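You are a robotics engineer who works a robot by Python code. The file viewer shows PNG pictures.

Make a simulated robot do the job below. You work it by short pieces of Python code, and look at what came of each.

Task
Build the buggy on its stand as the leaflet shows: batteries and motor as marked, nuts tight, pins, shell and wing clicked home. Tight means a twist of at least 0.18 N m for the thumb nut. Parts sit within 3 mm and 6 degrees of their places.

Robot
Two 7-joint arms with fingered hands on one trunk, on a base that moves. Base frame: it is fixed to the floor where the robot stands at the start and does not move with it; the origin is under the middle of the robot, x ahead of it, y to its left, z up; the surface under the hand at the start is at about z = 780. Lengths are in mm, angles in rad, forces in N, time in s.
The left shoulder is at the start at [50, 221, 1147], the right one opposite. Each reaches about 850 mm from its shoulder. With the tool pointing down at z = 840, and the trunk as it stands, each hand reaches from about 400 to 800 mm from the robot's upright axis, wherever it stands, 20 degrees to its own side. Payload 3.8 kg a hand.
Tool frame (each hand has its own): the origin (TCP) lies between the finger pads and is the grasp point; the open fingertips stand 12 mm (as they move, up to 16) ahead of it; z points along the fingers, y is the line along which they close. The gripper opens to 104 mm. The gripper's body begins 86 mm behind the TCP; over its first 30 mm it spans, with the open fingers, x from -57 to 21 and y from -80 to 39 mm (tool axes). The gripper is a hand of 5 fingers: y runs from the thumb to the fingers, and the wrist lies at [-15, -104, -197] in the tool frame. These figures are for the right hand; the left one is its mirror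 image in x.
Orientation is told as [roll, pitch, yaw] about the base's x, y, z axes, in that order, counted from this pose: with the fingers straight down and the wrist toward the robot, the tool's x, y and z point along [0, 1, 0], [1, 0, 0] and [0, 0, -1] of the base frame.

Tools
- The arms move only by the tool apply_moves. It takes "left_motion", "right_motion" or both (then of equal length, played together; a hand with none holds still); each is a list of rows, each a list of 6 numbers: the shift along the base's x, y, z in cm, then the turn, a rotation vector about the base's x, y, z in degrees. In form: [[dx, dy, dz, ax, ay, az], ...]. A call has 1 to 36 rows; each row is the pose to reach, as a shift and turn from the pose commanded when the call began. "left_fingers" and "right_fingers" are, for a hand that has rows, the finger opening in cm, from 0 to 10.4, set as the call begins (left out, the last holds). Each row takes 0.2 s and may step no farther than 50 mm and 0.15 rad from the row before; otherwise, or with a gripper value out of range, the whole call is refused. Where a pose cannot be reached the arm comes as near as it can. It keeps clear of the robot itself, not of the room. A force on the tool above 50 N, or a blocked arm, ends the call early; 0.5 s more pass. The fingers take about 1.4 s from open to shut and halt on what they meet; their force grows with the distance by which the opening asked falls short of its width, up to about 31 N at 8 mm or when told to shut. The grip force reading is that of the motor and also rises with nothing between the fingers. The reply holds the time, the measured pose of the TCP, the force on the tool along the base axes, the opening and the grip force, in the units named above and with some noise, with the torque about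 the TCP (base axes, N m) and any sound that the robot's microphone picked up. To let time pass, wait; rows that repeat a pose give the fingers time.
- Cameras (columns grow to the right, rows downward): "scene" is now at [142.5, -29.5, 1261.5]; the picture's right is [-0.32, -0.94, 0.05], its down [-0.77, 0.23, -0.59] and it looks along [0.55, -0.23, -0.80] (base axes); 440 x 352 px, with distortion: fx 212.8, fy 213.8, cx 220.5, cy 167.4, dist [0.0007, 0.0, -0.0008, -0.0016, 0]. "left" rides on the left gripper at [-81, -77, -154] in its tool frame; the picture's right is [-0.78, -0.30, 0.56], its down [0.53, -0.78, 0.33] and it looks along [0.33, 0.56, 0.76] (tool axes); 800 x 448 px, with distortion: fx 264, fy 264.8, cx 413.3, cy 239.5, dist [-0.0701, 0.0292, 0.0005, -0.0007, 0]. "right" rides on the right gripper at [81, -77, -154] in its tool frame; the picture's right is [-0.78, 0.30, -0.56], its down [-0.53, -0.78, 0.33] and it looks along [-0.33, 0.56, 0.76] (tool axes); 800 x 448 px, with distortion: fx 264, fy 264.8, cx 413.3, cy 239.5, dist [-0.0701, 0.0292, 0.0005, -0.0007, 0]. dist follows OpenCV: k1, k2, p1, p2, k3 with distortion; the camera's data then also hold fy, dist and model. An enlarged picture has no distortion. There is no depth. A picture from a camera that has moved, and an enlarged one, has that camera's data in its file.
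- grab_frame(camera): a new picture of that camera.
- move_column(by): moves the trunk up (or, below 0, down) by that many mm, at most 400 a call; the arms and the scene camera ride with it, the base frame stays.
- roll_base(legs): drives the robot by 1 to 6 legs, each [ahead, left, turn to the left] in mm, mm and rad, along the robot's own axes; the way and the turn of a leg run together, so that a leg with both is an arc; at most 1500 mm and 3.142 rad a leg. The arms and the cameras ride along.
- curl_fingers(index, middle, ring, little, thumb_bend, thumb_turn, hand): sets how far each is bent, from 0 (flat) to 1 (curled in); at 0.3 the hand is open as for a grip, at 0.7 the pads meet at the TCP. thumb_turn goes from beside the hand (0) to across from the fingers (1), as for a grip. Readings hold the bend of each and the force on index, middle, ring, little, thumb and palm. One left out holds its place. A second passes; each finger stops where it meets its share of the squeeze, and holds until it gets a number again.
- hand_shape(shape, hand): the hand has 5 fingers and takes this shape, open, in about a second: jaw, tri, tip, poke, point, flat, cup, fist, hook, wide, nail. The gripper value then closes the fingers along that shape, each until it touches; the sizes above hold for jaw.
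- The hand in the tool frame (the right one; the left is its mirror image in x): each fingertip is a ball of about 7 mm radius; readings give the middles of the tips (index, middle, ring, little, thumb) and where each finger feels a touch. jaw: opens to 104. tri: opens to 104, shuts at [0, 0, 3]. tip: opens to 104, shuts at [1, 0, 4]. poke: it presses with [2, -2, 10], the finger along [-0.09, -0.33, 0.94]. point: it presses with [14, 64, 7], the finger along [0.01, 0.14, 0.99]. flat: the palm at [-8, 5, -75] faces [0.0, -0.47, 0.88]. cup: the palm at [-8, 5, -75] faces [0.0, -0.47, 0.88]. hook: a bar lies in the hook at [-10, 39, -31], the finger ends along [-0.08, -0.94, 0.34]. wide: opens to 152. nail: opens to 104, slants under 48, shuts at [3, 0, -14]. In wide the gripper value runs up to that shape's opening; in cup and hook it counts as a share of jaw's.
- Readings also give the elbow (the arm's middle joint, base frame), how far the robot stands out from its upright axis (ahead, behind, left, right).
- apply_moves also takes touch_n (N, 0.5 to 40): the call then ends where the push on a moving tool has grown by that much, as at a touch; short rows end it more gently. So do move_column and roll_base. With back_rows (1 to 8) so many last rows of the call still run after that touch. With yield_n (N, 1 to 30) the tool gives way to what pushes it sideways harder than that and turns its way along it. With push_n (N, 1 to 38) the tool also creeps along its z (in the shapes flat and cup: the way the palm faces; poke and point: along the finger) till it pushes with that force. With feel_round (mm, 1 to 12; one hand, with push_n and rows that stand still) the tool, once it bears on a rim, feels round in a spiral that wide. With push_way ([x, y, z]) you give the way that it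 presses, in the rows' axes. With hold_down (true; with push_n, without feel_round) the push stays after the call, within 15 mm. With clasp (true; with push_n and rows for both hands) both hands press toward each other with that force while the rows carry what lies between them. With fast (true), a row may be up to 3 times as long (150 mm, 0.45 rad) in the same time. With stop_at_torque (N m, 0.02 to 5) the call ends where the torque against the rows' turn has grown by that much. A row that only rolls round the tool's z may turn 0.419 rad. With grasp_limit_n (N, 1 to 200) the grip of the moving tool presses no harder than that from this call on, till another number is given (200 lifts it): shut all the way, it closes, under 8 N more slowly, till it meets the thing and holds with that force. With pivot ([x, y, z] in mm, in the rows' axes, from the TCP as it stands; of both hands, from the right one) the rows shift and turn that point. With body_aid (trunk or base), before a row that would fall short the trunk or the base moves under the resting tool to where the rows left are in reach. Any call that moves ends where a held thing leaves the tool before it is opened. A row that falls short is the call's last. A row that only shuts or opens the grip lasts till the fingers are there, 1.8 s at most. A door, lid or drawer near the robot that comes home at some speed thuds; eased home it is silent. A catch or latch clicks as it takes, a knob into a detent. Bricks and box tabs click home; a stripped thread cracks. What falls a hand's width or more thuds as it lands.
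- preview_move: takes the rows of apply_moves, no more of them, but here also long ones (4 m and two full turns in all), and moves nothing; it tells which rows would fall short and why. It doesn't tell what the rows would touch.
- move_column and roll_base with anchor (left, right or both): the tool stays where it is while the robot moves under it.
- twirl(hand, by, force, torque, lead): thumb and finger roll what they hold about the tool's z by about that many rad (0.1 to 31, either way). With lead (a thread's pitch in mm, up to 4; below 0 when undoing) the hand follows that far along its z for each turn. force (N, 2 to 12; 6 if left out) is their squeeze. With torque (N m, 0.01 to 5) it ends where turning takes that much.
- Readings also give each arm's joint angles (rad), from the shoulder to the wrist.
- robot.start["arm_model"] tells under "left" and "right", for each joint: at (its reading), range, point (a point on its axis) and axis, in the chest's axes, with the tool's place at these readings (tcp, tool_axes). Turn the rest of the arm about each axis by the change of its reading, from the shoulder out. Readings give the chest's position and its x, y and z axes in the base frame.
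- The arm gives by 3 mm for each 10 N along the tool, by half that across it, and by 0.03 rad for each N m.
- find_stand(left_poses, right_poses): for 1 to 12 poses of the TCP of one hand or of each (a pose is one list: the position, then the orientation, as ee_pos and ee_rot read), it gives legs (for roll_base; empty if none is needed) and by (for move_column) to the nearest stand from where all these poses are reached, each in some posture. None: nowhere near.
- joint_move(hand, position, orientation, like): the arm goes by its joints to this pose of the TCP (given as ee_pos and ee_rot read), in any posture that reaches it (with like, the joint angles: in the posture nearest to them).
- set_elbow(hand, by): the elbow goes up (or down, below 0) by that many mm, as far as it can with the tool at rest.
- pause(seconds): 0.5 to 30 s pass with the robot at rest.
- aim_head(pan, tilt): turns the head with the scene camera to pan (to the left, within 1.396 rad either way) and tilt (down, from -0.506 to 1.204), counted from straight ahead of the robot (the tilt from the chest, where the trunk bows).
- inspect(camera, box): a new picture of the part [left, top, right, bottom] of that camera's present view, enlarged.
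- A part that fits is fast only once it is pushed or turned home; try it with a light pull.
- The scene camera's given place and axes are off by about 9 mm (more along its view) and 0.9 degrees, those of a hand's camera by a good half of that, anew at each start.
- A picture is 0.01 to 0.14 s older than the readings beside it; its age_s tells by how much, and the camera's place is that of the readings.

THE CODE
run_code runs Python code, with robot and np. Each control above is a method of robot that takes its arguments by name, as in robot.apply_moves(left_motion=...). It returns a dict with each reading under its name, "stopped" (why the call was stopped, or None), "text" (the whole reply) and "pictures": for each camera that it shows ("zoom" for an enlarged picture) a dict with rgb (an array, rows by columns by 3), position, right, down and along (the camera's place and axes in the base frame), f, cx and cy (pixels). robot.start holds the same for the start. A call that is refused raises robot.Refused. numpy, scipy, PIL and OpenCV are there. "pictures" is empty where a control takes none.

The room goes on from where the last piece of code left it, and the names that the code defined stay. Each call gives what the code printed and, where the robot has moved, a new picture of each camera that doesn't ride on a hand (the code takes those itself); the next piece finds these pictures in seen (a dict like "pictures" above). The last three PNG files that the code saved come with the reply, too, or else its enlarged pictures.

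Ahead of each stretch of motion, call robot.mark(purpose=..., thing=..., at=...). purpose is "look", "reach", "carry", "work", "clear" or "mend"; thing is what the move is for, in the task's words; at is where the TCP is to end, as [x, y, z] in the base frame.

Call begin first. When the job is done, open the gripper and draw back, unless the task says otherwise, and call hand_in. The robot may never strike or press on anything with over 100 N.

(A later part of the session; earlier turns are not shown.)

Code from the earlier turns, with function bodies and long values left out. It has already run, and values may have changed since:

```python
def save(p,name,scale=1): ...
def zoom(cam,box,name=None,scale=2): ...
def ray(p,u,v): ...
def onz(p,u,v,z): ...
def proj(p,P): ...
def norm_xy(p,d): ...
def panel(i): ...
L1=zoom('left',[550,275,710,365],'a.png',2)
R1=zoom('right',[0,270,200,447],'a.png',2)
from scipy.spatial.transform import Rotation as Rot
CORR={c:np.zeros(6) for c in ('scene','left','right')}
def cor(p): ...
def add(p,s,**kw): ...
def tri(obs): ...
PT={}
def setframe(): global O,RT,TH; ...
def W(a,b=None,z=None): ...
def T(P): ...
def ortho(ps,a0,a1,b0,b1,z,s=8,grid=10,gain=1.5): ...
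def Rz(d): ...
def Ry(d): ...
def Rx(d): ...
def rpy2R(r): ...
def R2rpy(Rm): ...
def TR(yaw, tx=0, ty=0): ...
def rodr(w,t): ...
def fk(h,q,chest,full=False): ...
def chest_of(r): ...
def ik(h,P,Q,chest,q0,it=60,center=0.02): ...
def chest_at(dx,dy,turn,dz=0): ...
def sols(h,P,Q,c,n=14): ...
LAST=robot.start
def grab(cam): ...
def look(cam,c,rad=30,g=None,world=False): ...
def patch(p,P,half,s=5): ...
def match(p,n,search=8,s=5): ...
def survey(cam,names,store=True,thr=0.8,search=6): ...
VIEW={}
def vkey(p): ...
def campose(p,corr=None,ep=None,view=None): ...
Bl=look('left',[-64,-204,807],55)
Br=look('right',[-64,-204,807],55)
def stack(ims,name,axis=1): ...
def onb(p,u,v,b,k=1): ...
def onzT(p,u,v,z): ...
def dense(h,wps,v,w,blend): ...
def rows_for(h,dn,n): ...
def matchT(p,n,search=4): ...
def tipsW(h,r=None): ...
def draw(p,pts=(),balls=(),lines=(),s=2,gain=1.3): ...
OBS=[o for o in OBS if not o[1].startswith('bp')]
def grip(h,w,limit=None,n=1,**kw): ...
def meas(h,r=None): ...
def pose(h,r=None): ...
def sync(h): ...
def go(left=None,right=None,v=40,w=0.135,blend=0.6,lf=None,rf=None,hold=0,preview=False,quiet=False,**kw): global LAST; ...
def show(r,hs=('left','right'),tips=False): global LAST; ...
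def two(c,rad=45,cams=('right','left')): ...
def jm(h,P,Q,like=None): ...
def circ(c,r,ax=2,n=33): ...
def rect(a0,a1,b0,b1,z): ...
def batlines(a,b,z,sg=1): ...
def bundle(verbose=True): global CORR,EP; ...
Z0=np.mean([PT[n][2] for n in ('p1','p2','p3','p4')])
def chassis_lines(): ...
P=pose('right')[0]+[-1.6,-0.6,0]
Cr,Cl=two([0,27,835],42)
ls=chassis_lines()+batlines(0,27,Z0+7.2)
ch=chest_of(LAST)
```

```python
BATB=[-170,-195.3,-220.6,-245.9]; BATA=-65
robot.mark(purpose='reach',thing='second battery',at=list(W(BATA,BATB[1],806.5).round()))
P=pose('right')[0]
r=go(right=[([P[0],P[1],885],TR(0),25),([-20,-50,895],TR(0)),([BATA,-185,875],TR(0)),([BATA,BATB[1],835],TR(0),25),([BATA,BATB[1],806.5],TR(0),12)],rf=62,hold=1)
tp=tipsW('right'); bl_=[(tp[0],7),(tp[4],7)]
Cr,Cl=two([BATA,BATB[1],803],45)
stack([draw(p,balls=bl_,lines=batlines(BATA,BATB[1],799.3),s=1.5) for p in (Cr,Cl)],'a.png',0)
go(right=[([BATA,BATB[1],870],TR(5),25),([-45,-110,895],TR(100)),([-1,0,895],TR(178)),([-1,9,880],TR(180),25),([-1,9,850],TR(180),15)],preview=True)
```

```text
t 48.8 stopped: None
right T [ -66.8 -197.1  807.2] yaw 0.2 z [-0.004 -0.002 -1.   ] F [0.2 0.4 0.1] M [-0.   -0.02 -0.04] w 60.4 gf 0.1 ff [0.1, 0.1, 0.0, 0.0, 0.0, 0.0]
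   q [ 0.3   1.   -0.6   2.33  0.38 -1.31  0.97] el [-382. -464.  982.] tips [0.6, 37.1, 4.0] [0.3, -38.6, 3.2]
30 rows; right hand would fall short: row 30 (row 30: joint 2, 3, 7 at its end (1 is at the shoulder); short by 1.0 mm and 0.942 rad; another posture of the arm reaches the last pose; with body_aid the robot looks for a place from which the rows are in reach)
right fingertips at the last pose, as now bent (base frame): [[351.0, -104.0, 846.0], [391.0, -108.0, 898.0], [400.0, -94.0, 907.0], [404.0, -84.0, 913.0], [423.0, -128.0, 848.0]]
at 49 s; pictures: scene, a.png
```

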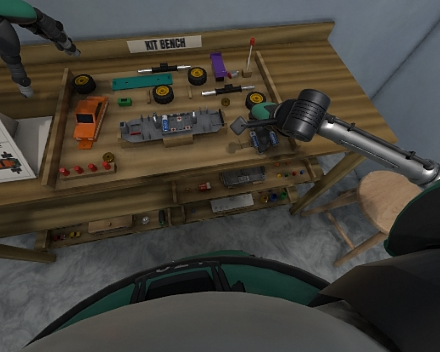

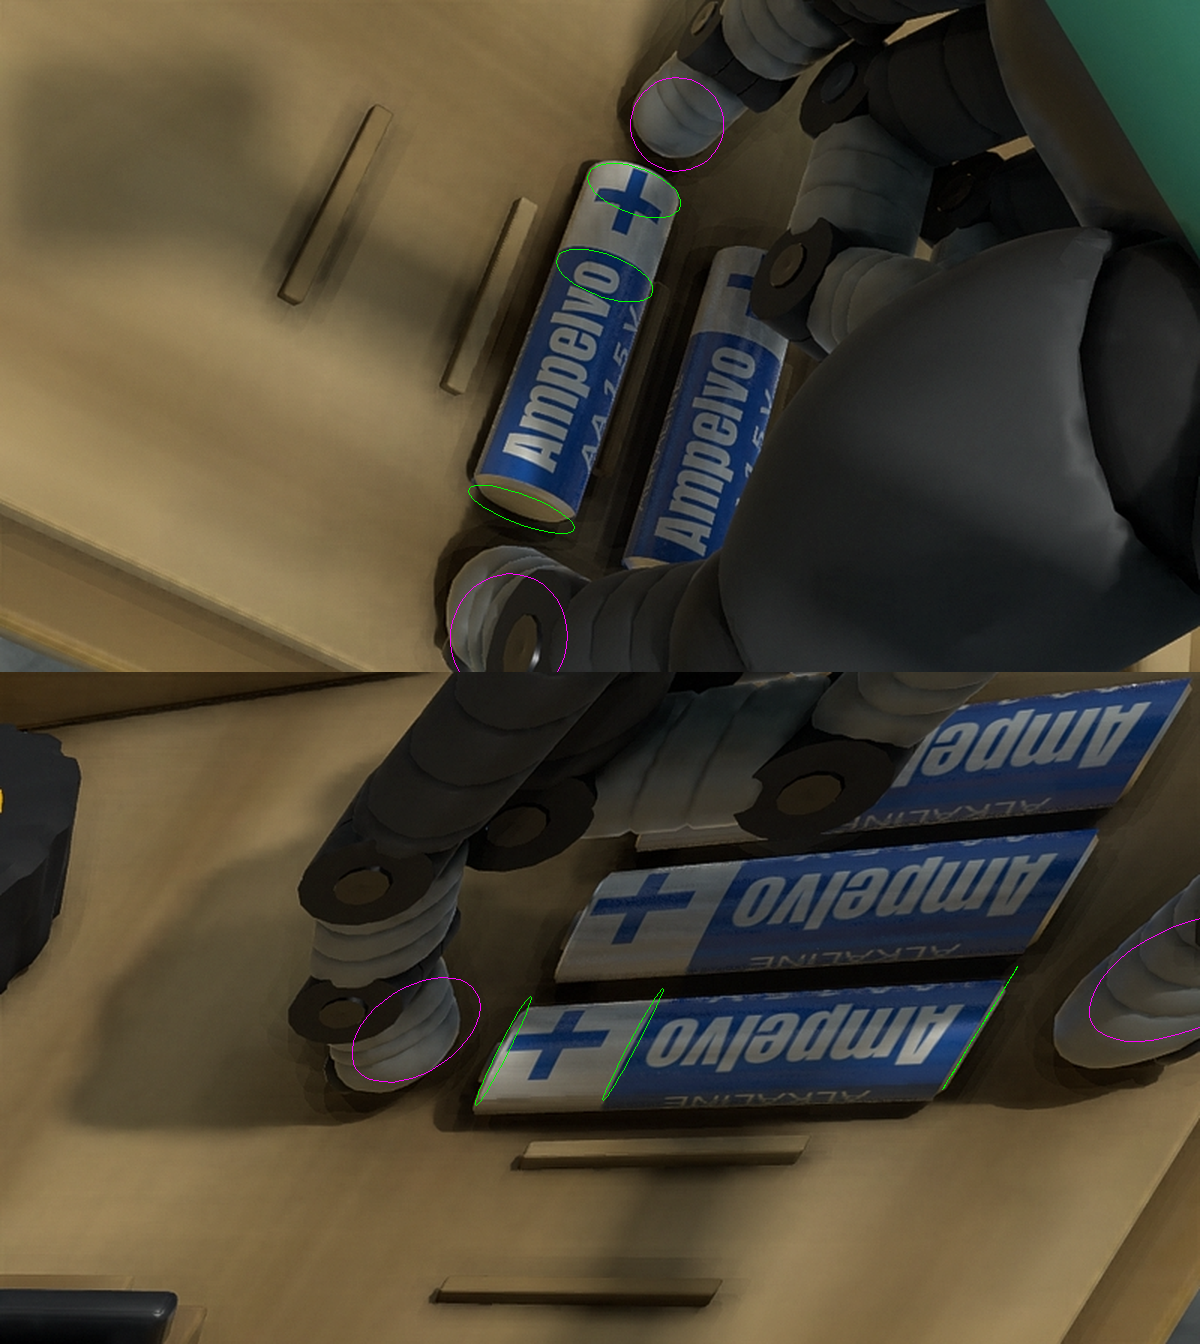

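```python
def rows_for(h,dn,n):
    P,qq,_=dn; P0,Q0=pose(h); idx=np.round(np.arange(1,n+1)/n*(len(P)-1)).astype(int)
    dP=(P[idx]-P0)@RT.T/10; rv=(Rot.from_quat(qq[idx])*Rot.from_matrix(Q0).inv()).as_rotvec()
    for i in range(1,n):
        a=np.linalg.norm(rv[i])
        if a>2.5 and rv[i]@rv[i-1]<0: rv[i]=rv[i]*(a-2*np.pi)/a
    return np.c_[dP,np.degrees(rv)].round(4).tolist()
g=robot.grab_frame(camera='right'); print(list(g.keys()))
gp=g['pictures']['right']
def tcp_from_cam(p,h,corrected=False):
    s=1 if h=='right' else -1
    B=np.array([[-0.78,0.30*s,-0.56*s],[-0.53*s,-0.78,0.33],[-0.33*s,0.56,0.76]]).T
    return B
print(gp['position'],Cr['position'],np.array(LAST['right_ee_pos'])+rpy2R(LAST['right_ee_rot'])@[81,-77,-154])
go(right=[([BATA,BATB[1],870],TR(5),25),([-45,-110,895],TR(100)),([-1,0,895],TR(178)),([-1,9,880],TR(179.5),25),([-1,9,850],TR(179.5),15)],preview=True)
```

```text
['stopped', 'text', 'taken', 'pictures']
[ 213.8 -189.2  960.5] [ 213.8 -189.2  960.5] [ 210.8715272  -188.54497837  961.34446059]
30 rows; every row is in reach
right fingertips at the last pose, as now bent (base frame): [[351.0, -103.0, 846.0], [391.0, -108.0, 898.0], [400.0, -94.0, 907.0], [405.0, -84.0, 913.0], [423.0, -128.0, 848.0]]
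at 49 s; pictures: scene
```

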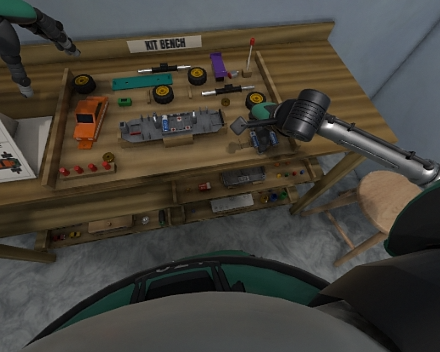

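```python
C2T={}
for h,p in (('left',L1),('right',R1)):
    Q=rpy2R(robot.start[h+'_ee_rot']); P=np.array(robot.start[h+'_ee_pos']); campose(p)
    C2T[h]=(Q.T@(p['position']-P),Q.T@p['Rm']); print(C2T[h][0])
def tool_of(p,true=False):
    h=p['cam']; o,Rm=campose(p)
    if true:
        c=CORR[h]; Rm=Rm@Rot.from_rotvec(c[3:]).as_matrix().T; o=o-Rm@c[:3]
    else: o,Rm=np.array(p['position'],float),p['Rm']
    Q=Rm@C2T[h][1].T; return o-Q@C2T[h][0],Q
def now(h):
    P,Q=tool_of(grab(h)); return T(P),Q
print(now('right')[0])
r=grip('right',0,10)
robot.mark(purpose='carry',thing='second battery',at=list(W(-1,9,844).round()))
r=go(right=[([BATA,BATB[1],870],TR(5),25),([-45,-110,895],TR(100)),([-1,0,895],TR(178)),([-1,9,880],TR(179.5),25),([-1,9,852],TR(179.5),15)])
print(now('right')[0])
Cr,Cl,Cs=two([0,9,840],48,('right','left','scene'))
ls=chassis_lines()+batlines(0,9,now('right')[0][2]-807+799.3,-1)
stack([draw(p,pts=[PT[n] for n in ('p1','p2','p3','p4')],lines=ls,s=1.8) for p in (Cr,Cl)],'a.png',0)
draw(Cs,lines=ls,s=2.5).save('b.png')
```

```text
[ -80.1         -75.45266232 -152.62462366]
[  81.92345901  -76.42912347 -152.87650555]
[ -64.112342   -197.38408323  807.39825691]
t 49.9 stopped: None
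right T [ -66.8 -197.1  807.4] yaw 0.2 z [-0.004 -0.002 -1.   ] F [0.3 0.  0.7] M [-0.   -0.02 -0.02] w 45.8 gf 10.0 ff [6.2, 0.0, 0.0, 0.0, 6.4, 0.0]
   q [ 0.3   1.   -0.6   2.33  0.38 -1.31  0.97] el [-382. -464.  982.] tips [-0.3, 28.1, 4.0] [-0.1, -31.6, 3.3]
  > right_touch: [[0.3, 23.9, 5.1], -, -, -, [-0.7, -26.0, 2.9]]
t 56.4 stopped: None
right T [ -1.7   7.  852.1] yaw 179.7 z [ 0.005 -0.001 -1.   ] F [-0.2 -0.4 -0.4] M [-0.03 -0.02  0.02] w 43.3 gf 10.7 ff [8.8, 0.1, 0.1, 0.1, 9.0, 0.0]
   q [ 1.52 -0.03 -1.54  0.75  1.88 -1.9  -2.3 ] el [-149. -186. 1092.] tips [0.1, 27.7, 3.8] [-0.1, -31.6, 3.3]
  > right_touch: [[1.7, 23.2, 4.8], -, -, -, [-0.2, -26.9, 3.3]]
[  0.25860086   8.23426991 851.78481493]
at 56 s; pictures: scene, a.png, b.png
```

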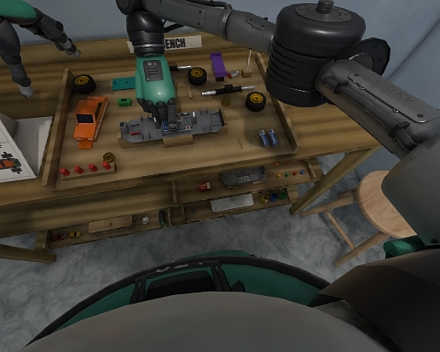

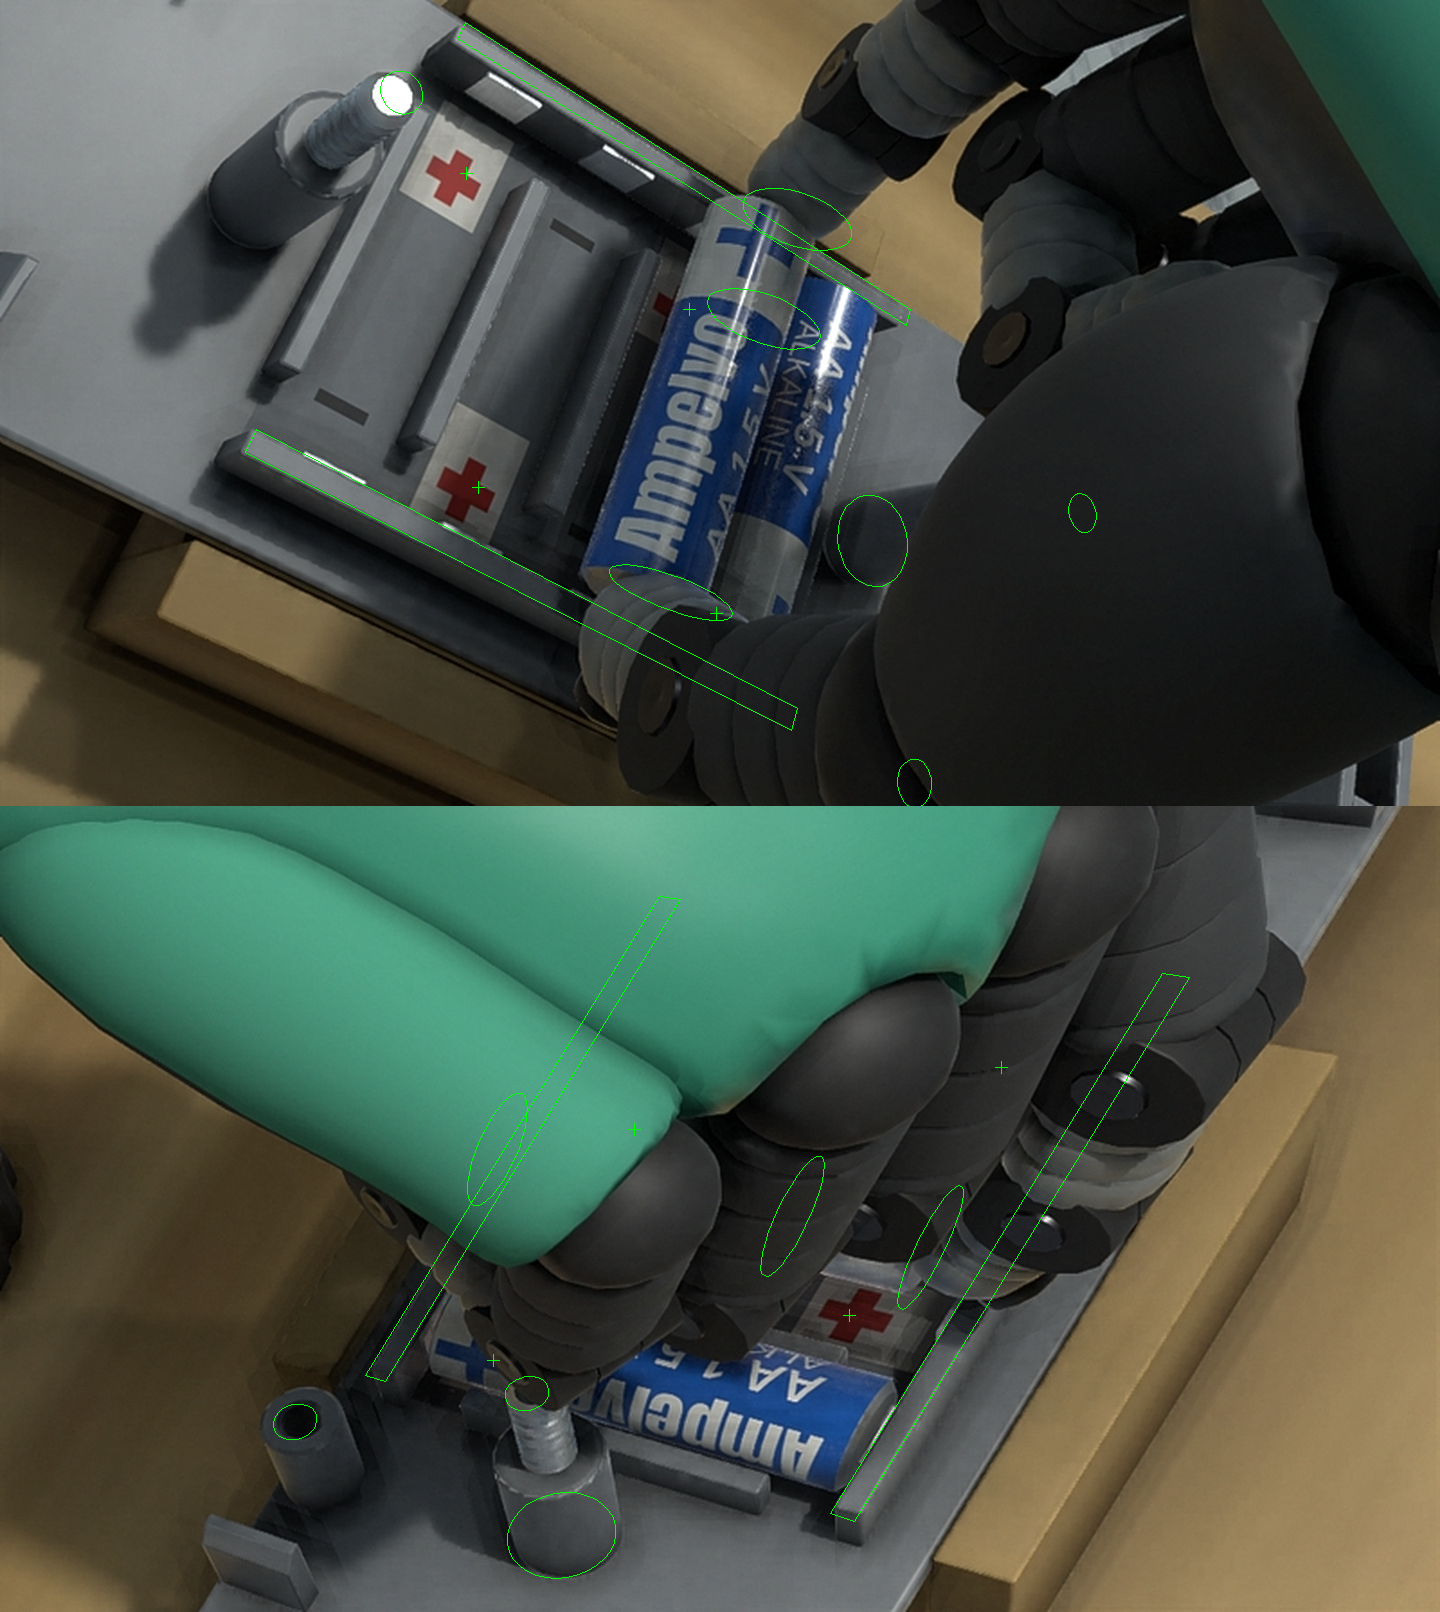

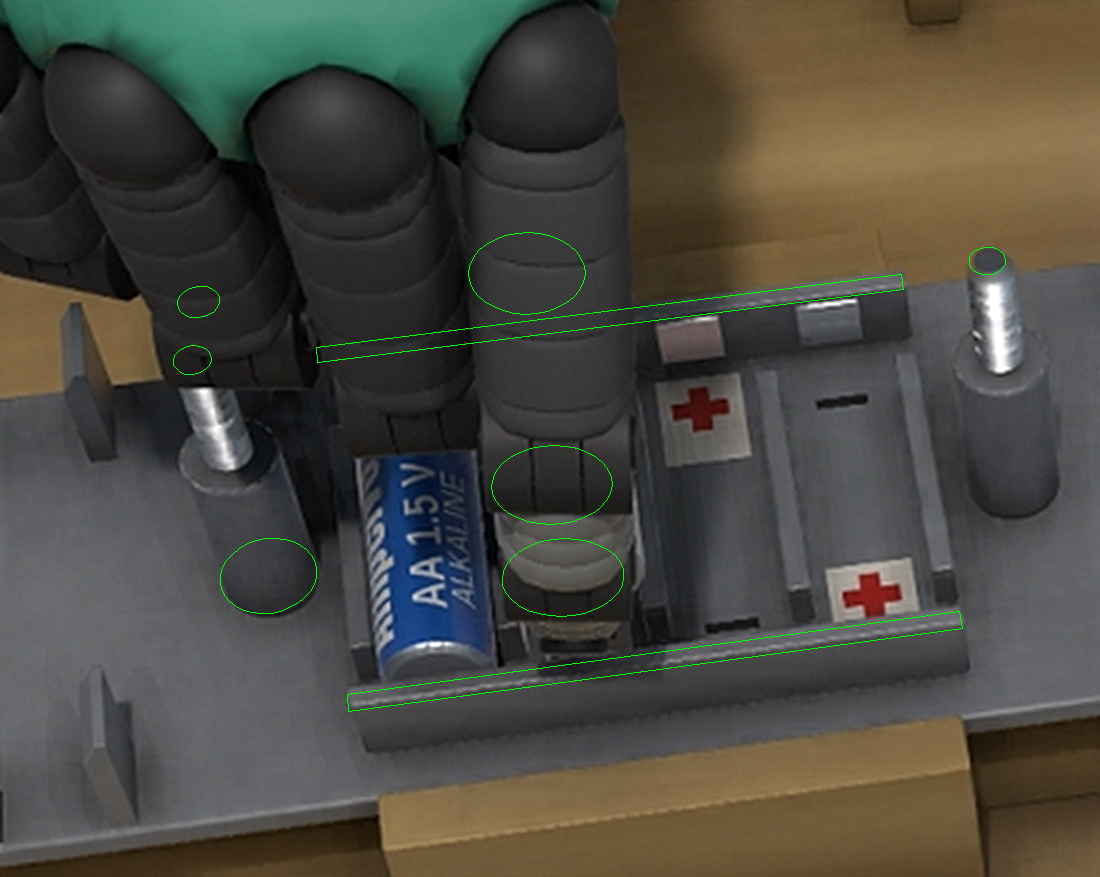

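```python
add(Cr,1.8,studR=(392,95))
survey('right',['p3','p4','m4','w3'],search=5,thr=0.75)
VS={'scene':[.3,.3,.3,.0007,.0007,.0007],'left':[.6,.6,.6,.001,.001,.001],'right':[.4,.4,.4,.001,.001,.001]}
bundle()
used={vkey(o[0]) for o in OBS}
for k in VIEW:
    if k in used: print(k[0],k[1],T(k[2]).round(1),VIEW[k][:3].round(2),(VIEW[k][3:]*1000).round(2))
setframe(); print(O,np.degrees(TH)); Z0=np.mean([PT[n][2] for n in ('p1','p2','p3','p4')]); print(Z0,[T(PT[n]).round(1) for n in ('studL','p1','dhL','w3')])
print(now('right')[0],T(tool_of(Cr,True)[0]))
z=now('right')[0][2]-807.4+799.3+(Z0-823.3)
ls=chassis_lines()+batlines(0,7,z,-1)
tp=tool_of(Cr,True)[0]+np.array(LAST['right_fingertips'])@tool_of(Cr,True)[1].T
draw(Cr,pts=[PT[n] for n in ('p1','p2','p3','p4')],balls=[(tp[0],7),(tp[4],7)],lines=ls,s=2).save('a.png')
```

```text
right p3 [ 0.96 -1.39] 0.86 
right p4 [ 1.45 -1.27] 0.97 
right m4 [ 0.97 -1.24] 0.85 
rms mm 0.12 EP [-0.0246 -0.6983 -0.0002] views 12
scene [ 10.4   9.3 -10.4] [ 0.22  0.18 -0.71]
left [ 0.7  0.4 -4.1] [ 0.28 -0.07 -0.24]
right [-1.4 -4.3  3.5] [-0.43 -0.35 -0.51]
big right w3 [ 0.88 -0.42]
scene 1 [-349.   -20.4 1249.9] [0.03 0.   0.11] [-0.28  0.42 -0.21]
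left 1 [ -93.7  -29.7 1284. ] [0.17 0.22 0.36] [-1.01 -0.35 -0.23]
right 1 [ -46.8 -262.7 1222.4] [-0.56  0.08  0.04] [-0.95 -0.42  0.12]
scene 0 [-270.4   23.1 1249.9] [-0.    0.02 -0.13] [ 0.3  -0.4   0.16]
right 0 [  93.2 -107.4 1220.9] [ 0.2  -0.38 -0.18] [ 0.32 -0.28 -0.34]
left 0 [ -25.8   97.9 1282.8] [-0.1  -0.28 -1.13] [0.73 0.74 0.35]
right 1 [-142.4  -87.6  999.9] [ 0.21  0.02 -0.4 ] [0.82 0.39 0.23]
left 1 [ -87.   167.  1145.6] [ 0.83 -0.56  0.63] [ 0.21  0.24 -0.81]
right 1 [ -94.6   38.5 1052.2] [ 0.24  1.27 -0.04] [-1.11  0.33 -0.39]
right 1 [ -73.1  109.8 1007.2] [-0.38 -0.52  1.43] [ 0.55 -0.48  0.29]
left 1 [ -87.8  164.6 1143.5] [-0.92  0.66 -0.16] [ 0.13 -0.65  0.54]
right 1 [  75.5  -73.2 1005.5] [ 0.14 -0.06 -0.14] [ 0.05  0.29 -0.1 ]
[ 383.84782959 -124.6644936     0.        ] -18.427576886496166
822.8081087880308 [array([  0. ,  47.1, 863.2]), array([ 18.8,  27.2, 822.9]), array([207.7, 131.9, 794.4]), array([192.9, -82.1, 816.2])]
[  0.00643706   8.67584592 851.78481493] [ -0.02885719   8.74774321 852.02291713]
at 56 s; pictures: a.png
```

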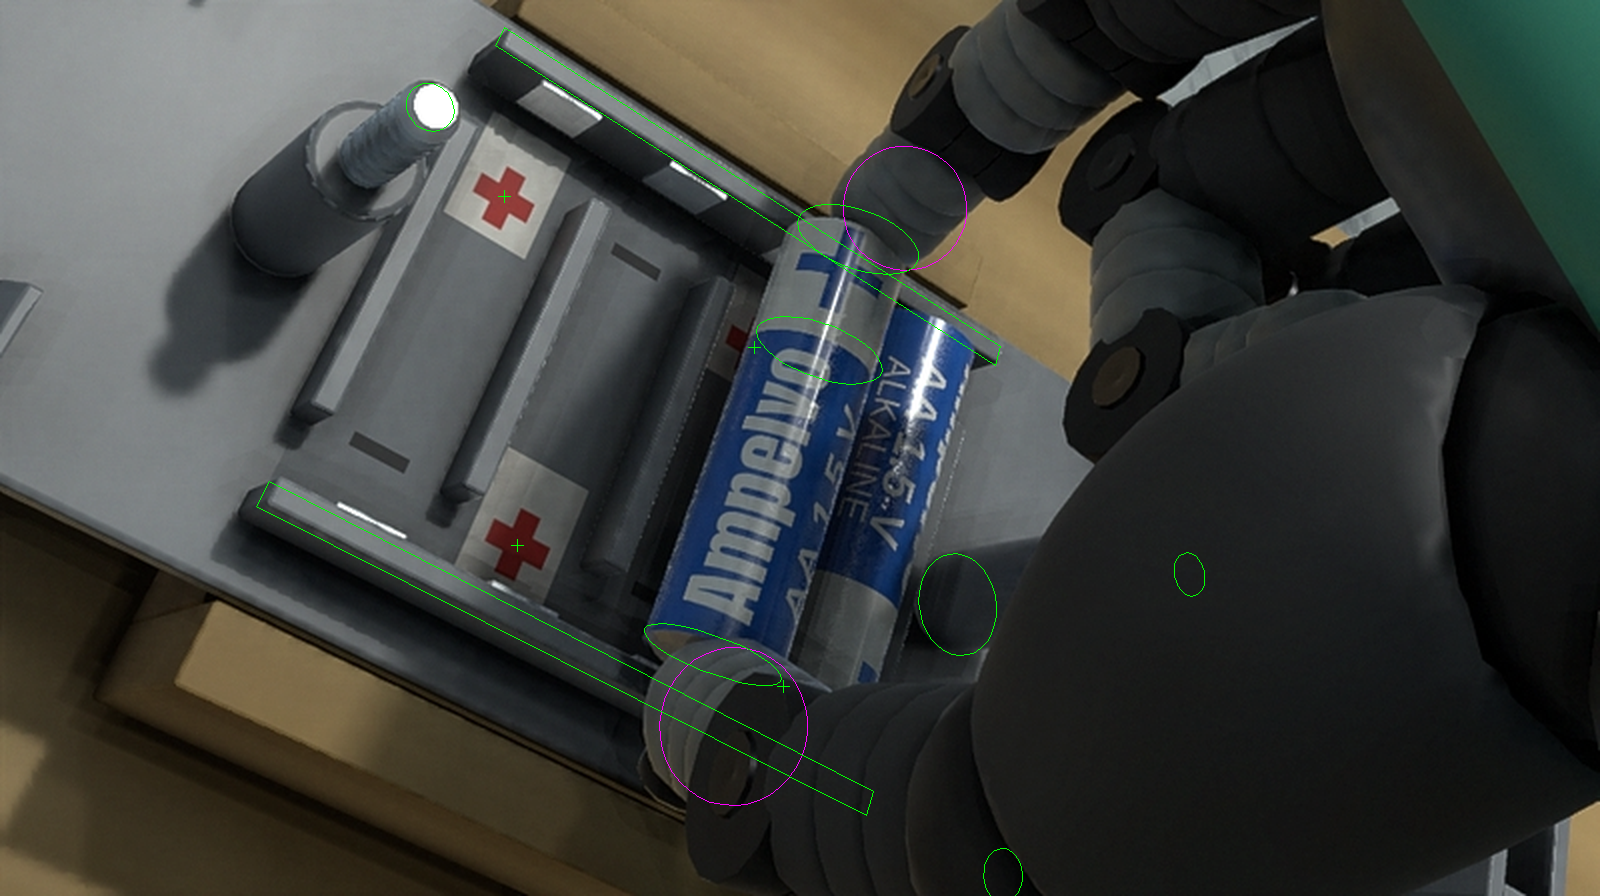

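```python
C2T['right']=(np.array([81,-77,-154.]),C2T['right'][1]); C2T['left']=(np.array([-81,-77,-154.]),C2T['left'][1])
n0=now('right')[0]
P=pose('right')[0]+[-0.8,2.2,0]
r=go(right=[([P[0],P[1],849],TR(179.5),2.5),([P[0],P[1],836],TR(179.5),3)],touch_n=2.5,blend=0.4)
n1=now('right')[0]; print(n0,n1,n1-n0)
Cr=look('right',[0,9,835],42)
ls=chassis_lines()+batlines(0,9,z+n1[2]-n0[2],-1)
draw(Cr,pts=[PT[n] for n in ('p1','p2','p3','p4')],lines=ls,s=2).save('a.png')
```

```text
t 58.0 stopped: stopped in row 6 (right hand): the force on the tool changed by as much as was asked; the commanded pose now lies on the row's line, as far along as the tool got
right T [ -1.7  12.6 846.8] yaw 179.5 z [ 0.008 -0.004 -1.   ] F [-0.2  0.   0.1] M [-0.02  0.03 -0.01] w 40.9 gf 10.7 ff [7.7, 0.0, 0.0, 0.0, 7.9, 0.0]
   q [ 1.51 -0.05 -1.54  0.73  1.86 -1.9  -2.31] el [-153. -181. 1090.] tips [0.7, 26.2, 3.8] [-0.4, -30.0, 3.4]
  > right_touch: [[1.5, 22.3, 5.5], -, -, -, [-0.8, -27.2, 3.0]]
  > stopped in row 6 (right hand): the force on the tool changed by as much as was asked; the commanded pose now lies on the row's line, as far along as the tool got
[ -0.56296137   7.75028528 850.66230022] [ -1.20675625  10.59791908 846.80421431] [-0.64379488  2.8476338  -3.85808591]
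at 58 s; pictures: scene, a.png
```

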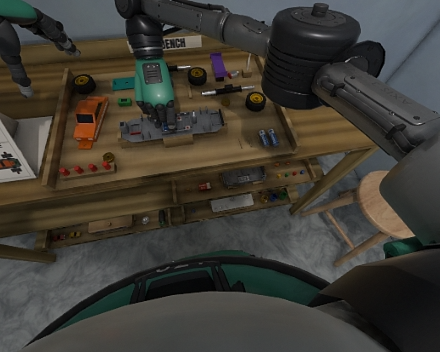

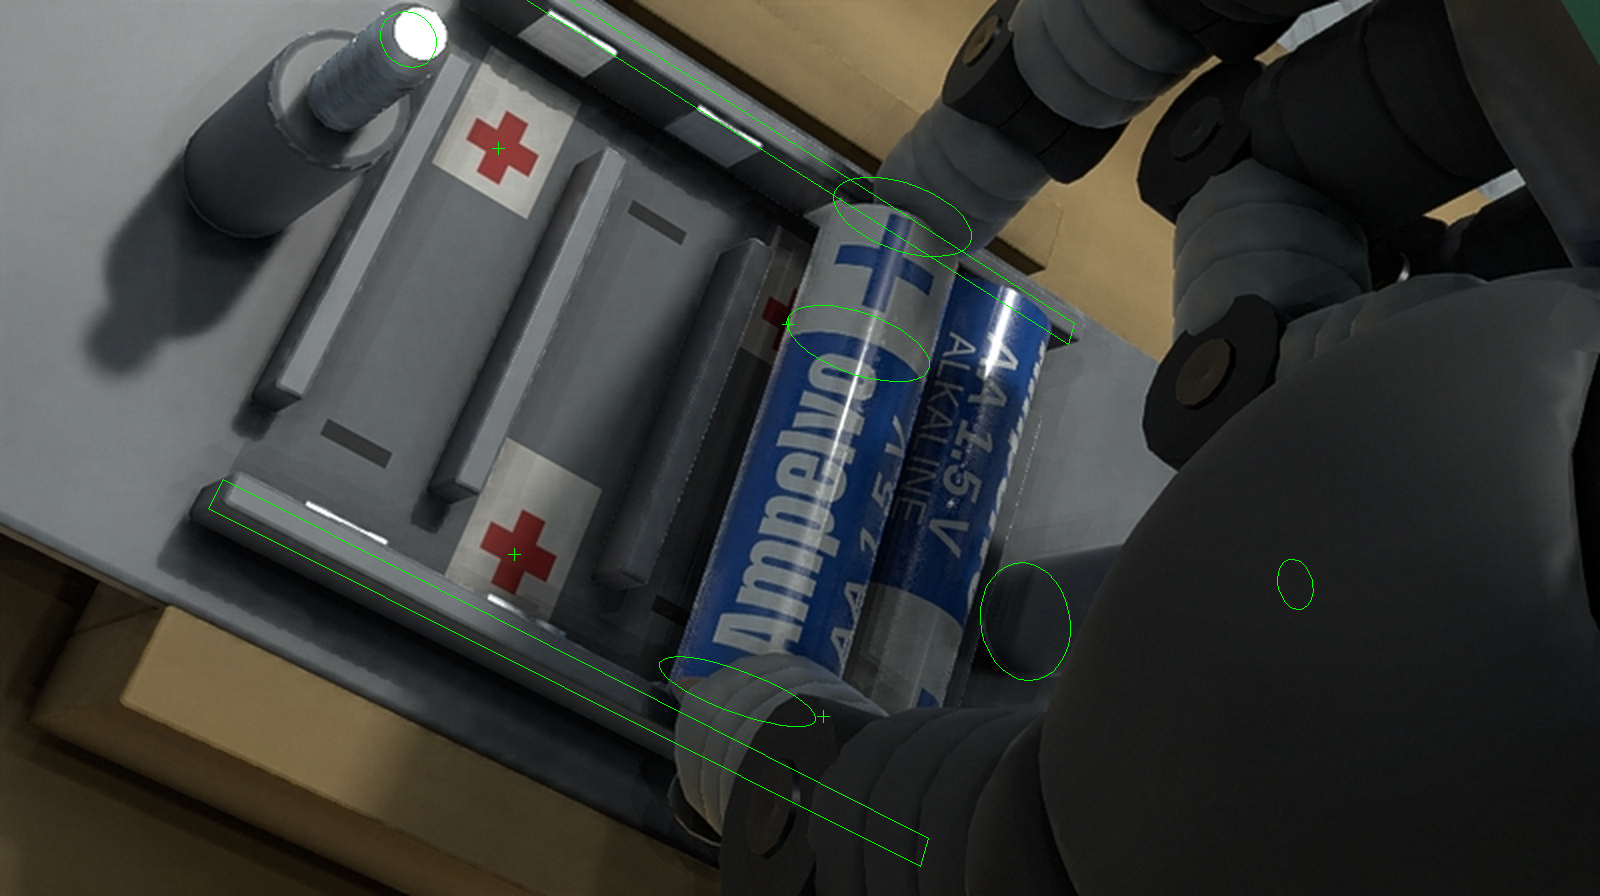

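```python
Cr2,Cl,Cs=two([0,9,835],35,('right','left','scene'))
ls=chassis_lines()+batlines(0,9,Z0+7.2,-1)
stack([draw(p,lines=ls,s=1.8,gain=1.6) for p in (Cr2,Cl)],'a.png',0)
draw(Cs,lines=ls,s=2.5,gain=1.8).save('b.png')
```

```text
at 58 s; pictures: a.png, b.png
```

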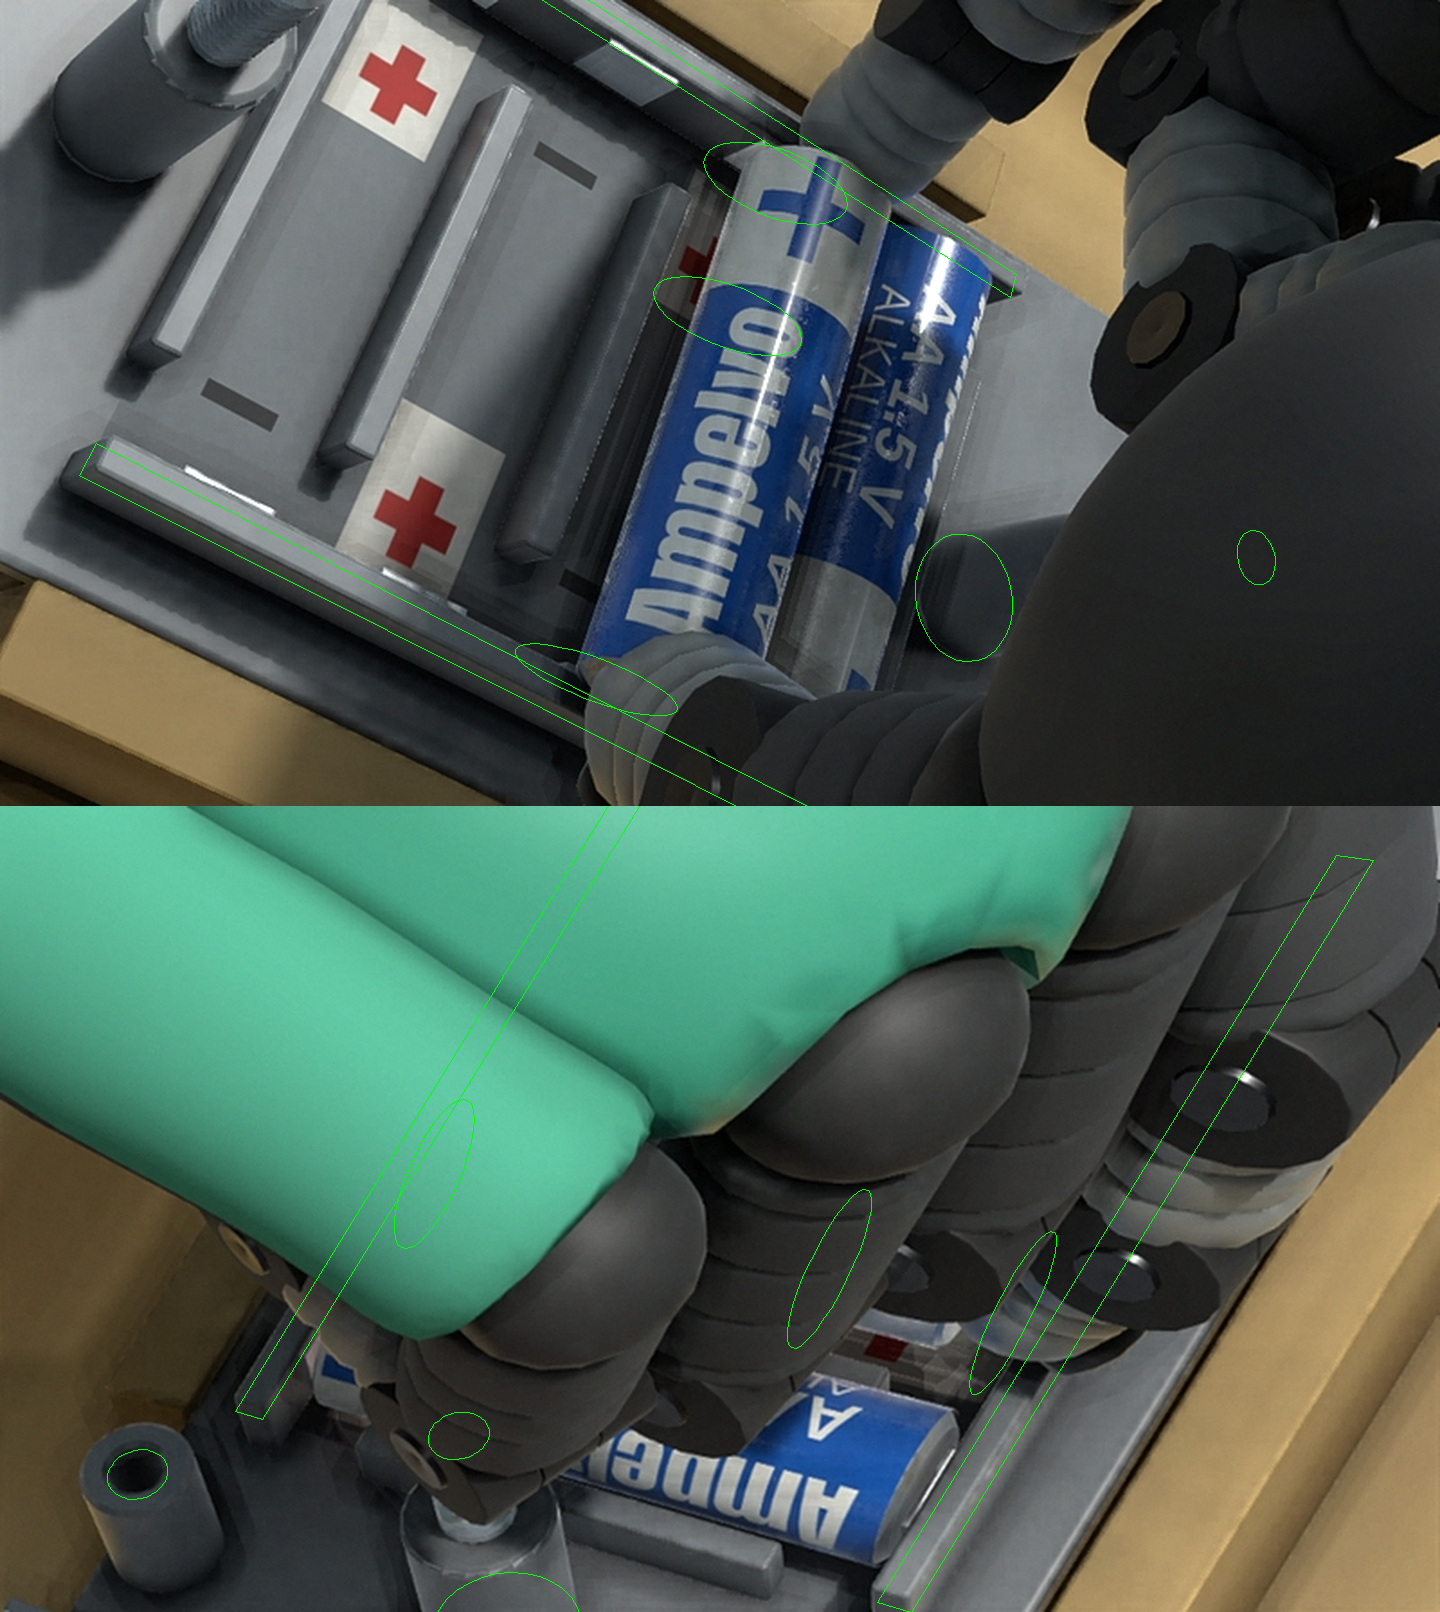

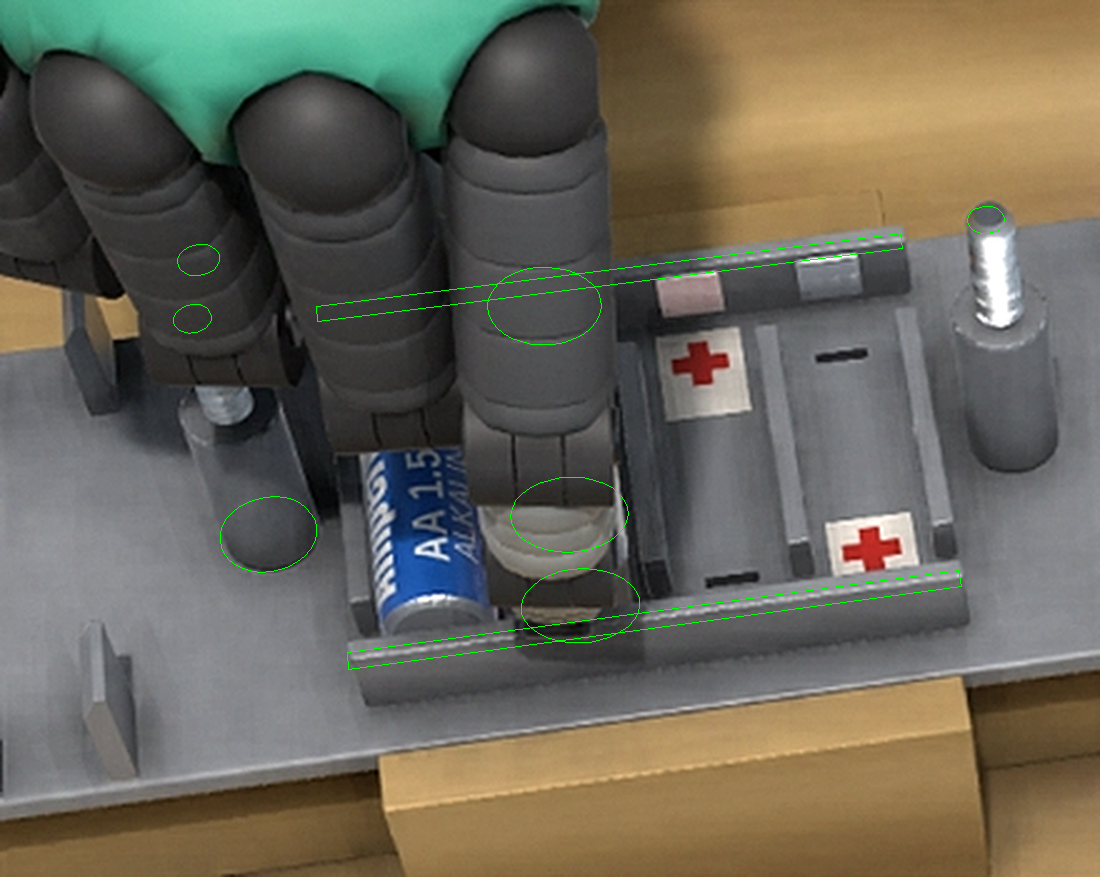

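```python
P=pose('right')[0]; n0=now('right')[0]
r=go(right=[([P[0]-0.5,P[1]-1.8,839],TR(179.5),2.5)],touch_n=3.5,blend=0.3)
n1=now('right')[0]; print(n0,n1,n1-n0)
Cr=look('right',[0,9,835],38)
draw(Cr,pts=[PT[n] for n in ('p1','p2','p3','p4')],lines=ls,s=2).save('a.png')
```

```text
t 59.4 stopped: stopped in row 4 (right hand): the force on the tool changed by as much as was asked; the commanded pose now lies on the row's line, as far along as the tool got
right T [ -3.5  12.5 844.2] yaw 179.7 z [ 0.003 -0.    -1.   ] F [-0.2  1.3  3.4] M [ 0.01 -0.11  0.02] w 39.5 gf 10.5 ff [8.7, 0.0, 0.0, 0.0, 8.7, 0.0]
   q [ 1.5  -0.05 -1.54  0.72  1.86 -1.9  -2.31] el [-149. -183. 1088.] tips [-1.4, 26.7, 4.2] [1.6, -29.6, 2.5]
  > right_touch: [[-0.6, 22.3, 5.2], -, -, -, [1.2, -27.2, 2.6]]
  > stopped in row 4 (right hand): the force on the tool changed by as much as was asked; the commanded pose now lies on the row's line, as far along as the tool got
[ -1.20675625  10.59791908 846.80421431] [ -2.16511008   9.57310739 845.62751881] [-0.95835383 -1.02481169 -1.1766955 ]
at 59 s; pictures: scene, a.png
```

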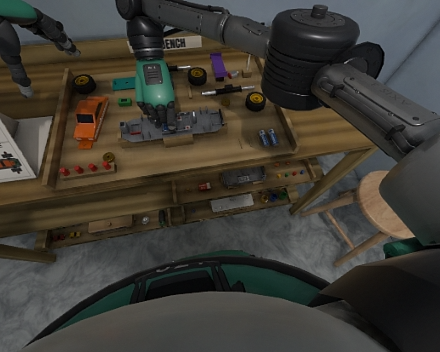

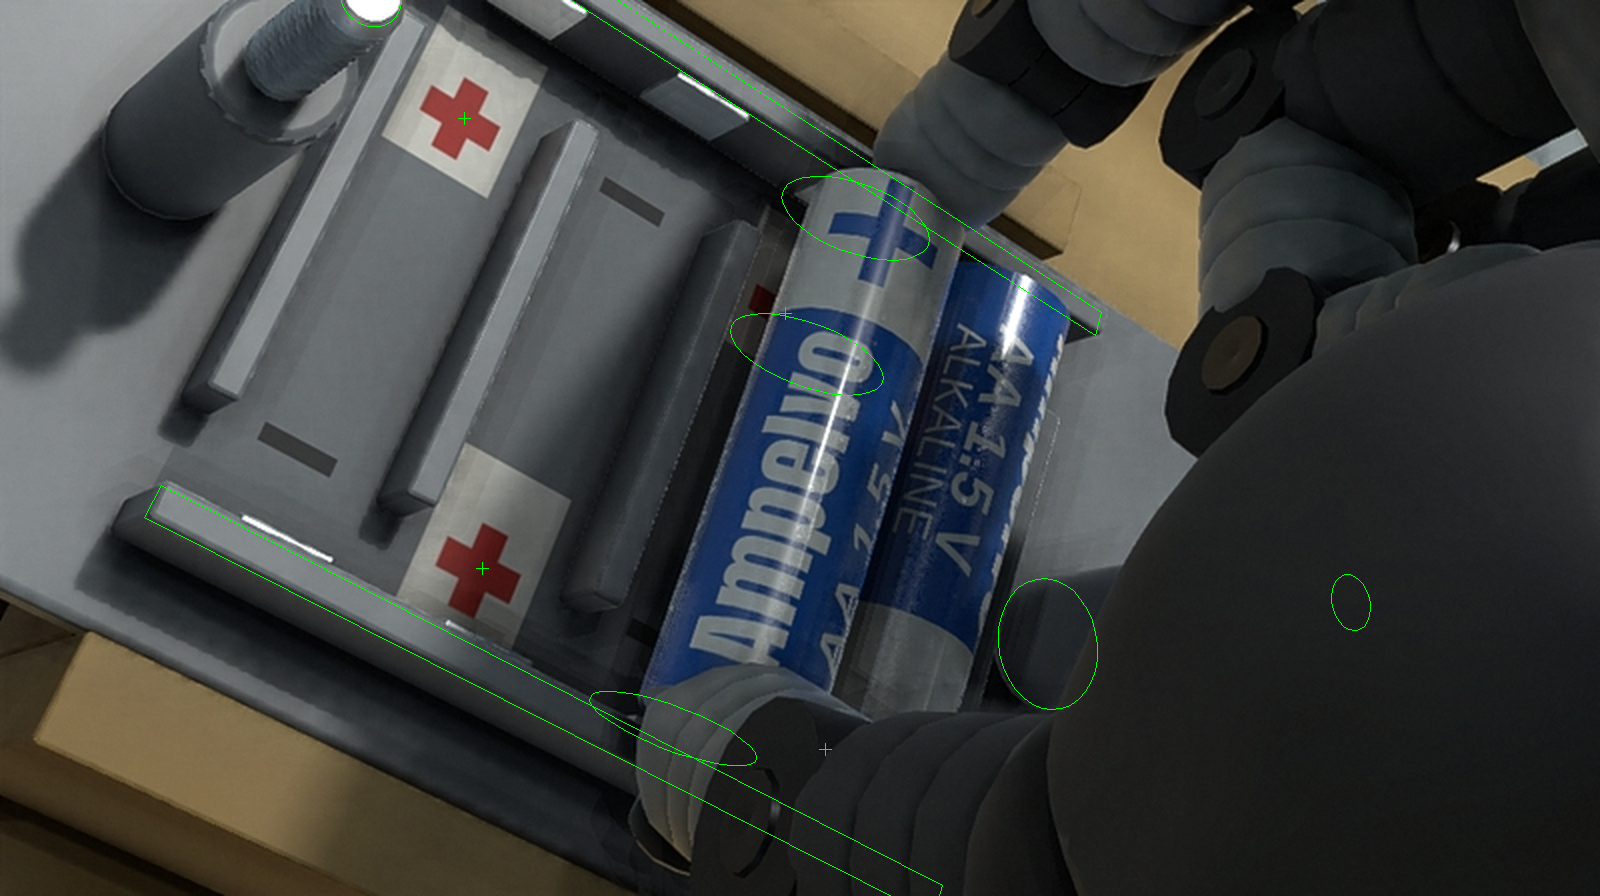

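```python
P=pose('right')[0]; n0=now('right')[0]
r=go(right=[([P[0]-1.6,P[1]-0.3,P[2]],TR(179.5),0.8)],blend=0.3,hold=1)
n1=now('right')[0]; print(n0,n1,n1-n0)
Cr=look('right',[0,9,835],38)
draw(Cr,pts=[PT[n] for n in ('p1','p2','p3','p4')],lines=ls,s=2).save('a.png')
```

```text
t 60.4 stopped: None
right T [ -3.2  10.9 844.1] yaw 179.6 z [ 0.001 -0.002 -1.   ] F [-0.6  0.  -1. ] M [-0.04 -0.04 -0.02] w 39.6 gf 10.2 ff [8.3, 0.0, 0.0, 0.0, 8.7, 0.1]
   q [ 1.5  -0.04 -1.53  0.74  1.86 -1.9  -2.3 ] el [-151. -183. 1089.] tips [-1.4, 26.7, 4.2] [-0.1, -31.3, 3.0]
  > right_touch: [[1.2, 22.1, 4.8], -, -, -, [0.4, -28.0, 3.4]]
[ -2.16511008   9.57310739 845.62751881] [ -2.91316068   9.53492294 844.53866248] [-0.7480506  -0.03818445 -1.08885634]
at 60 s; pictures: scene, a.png
```

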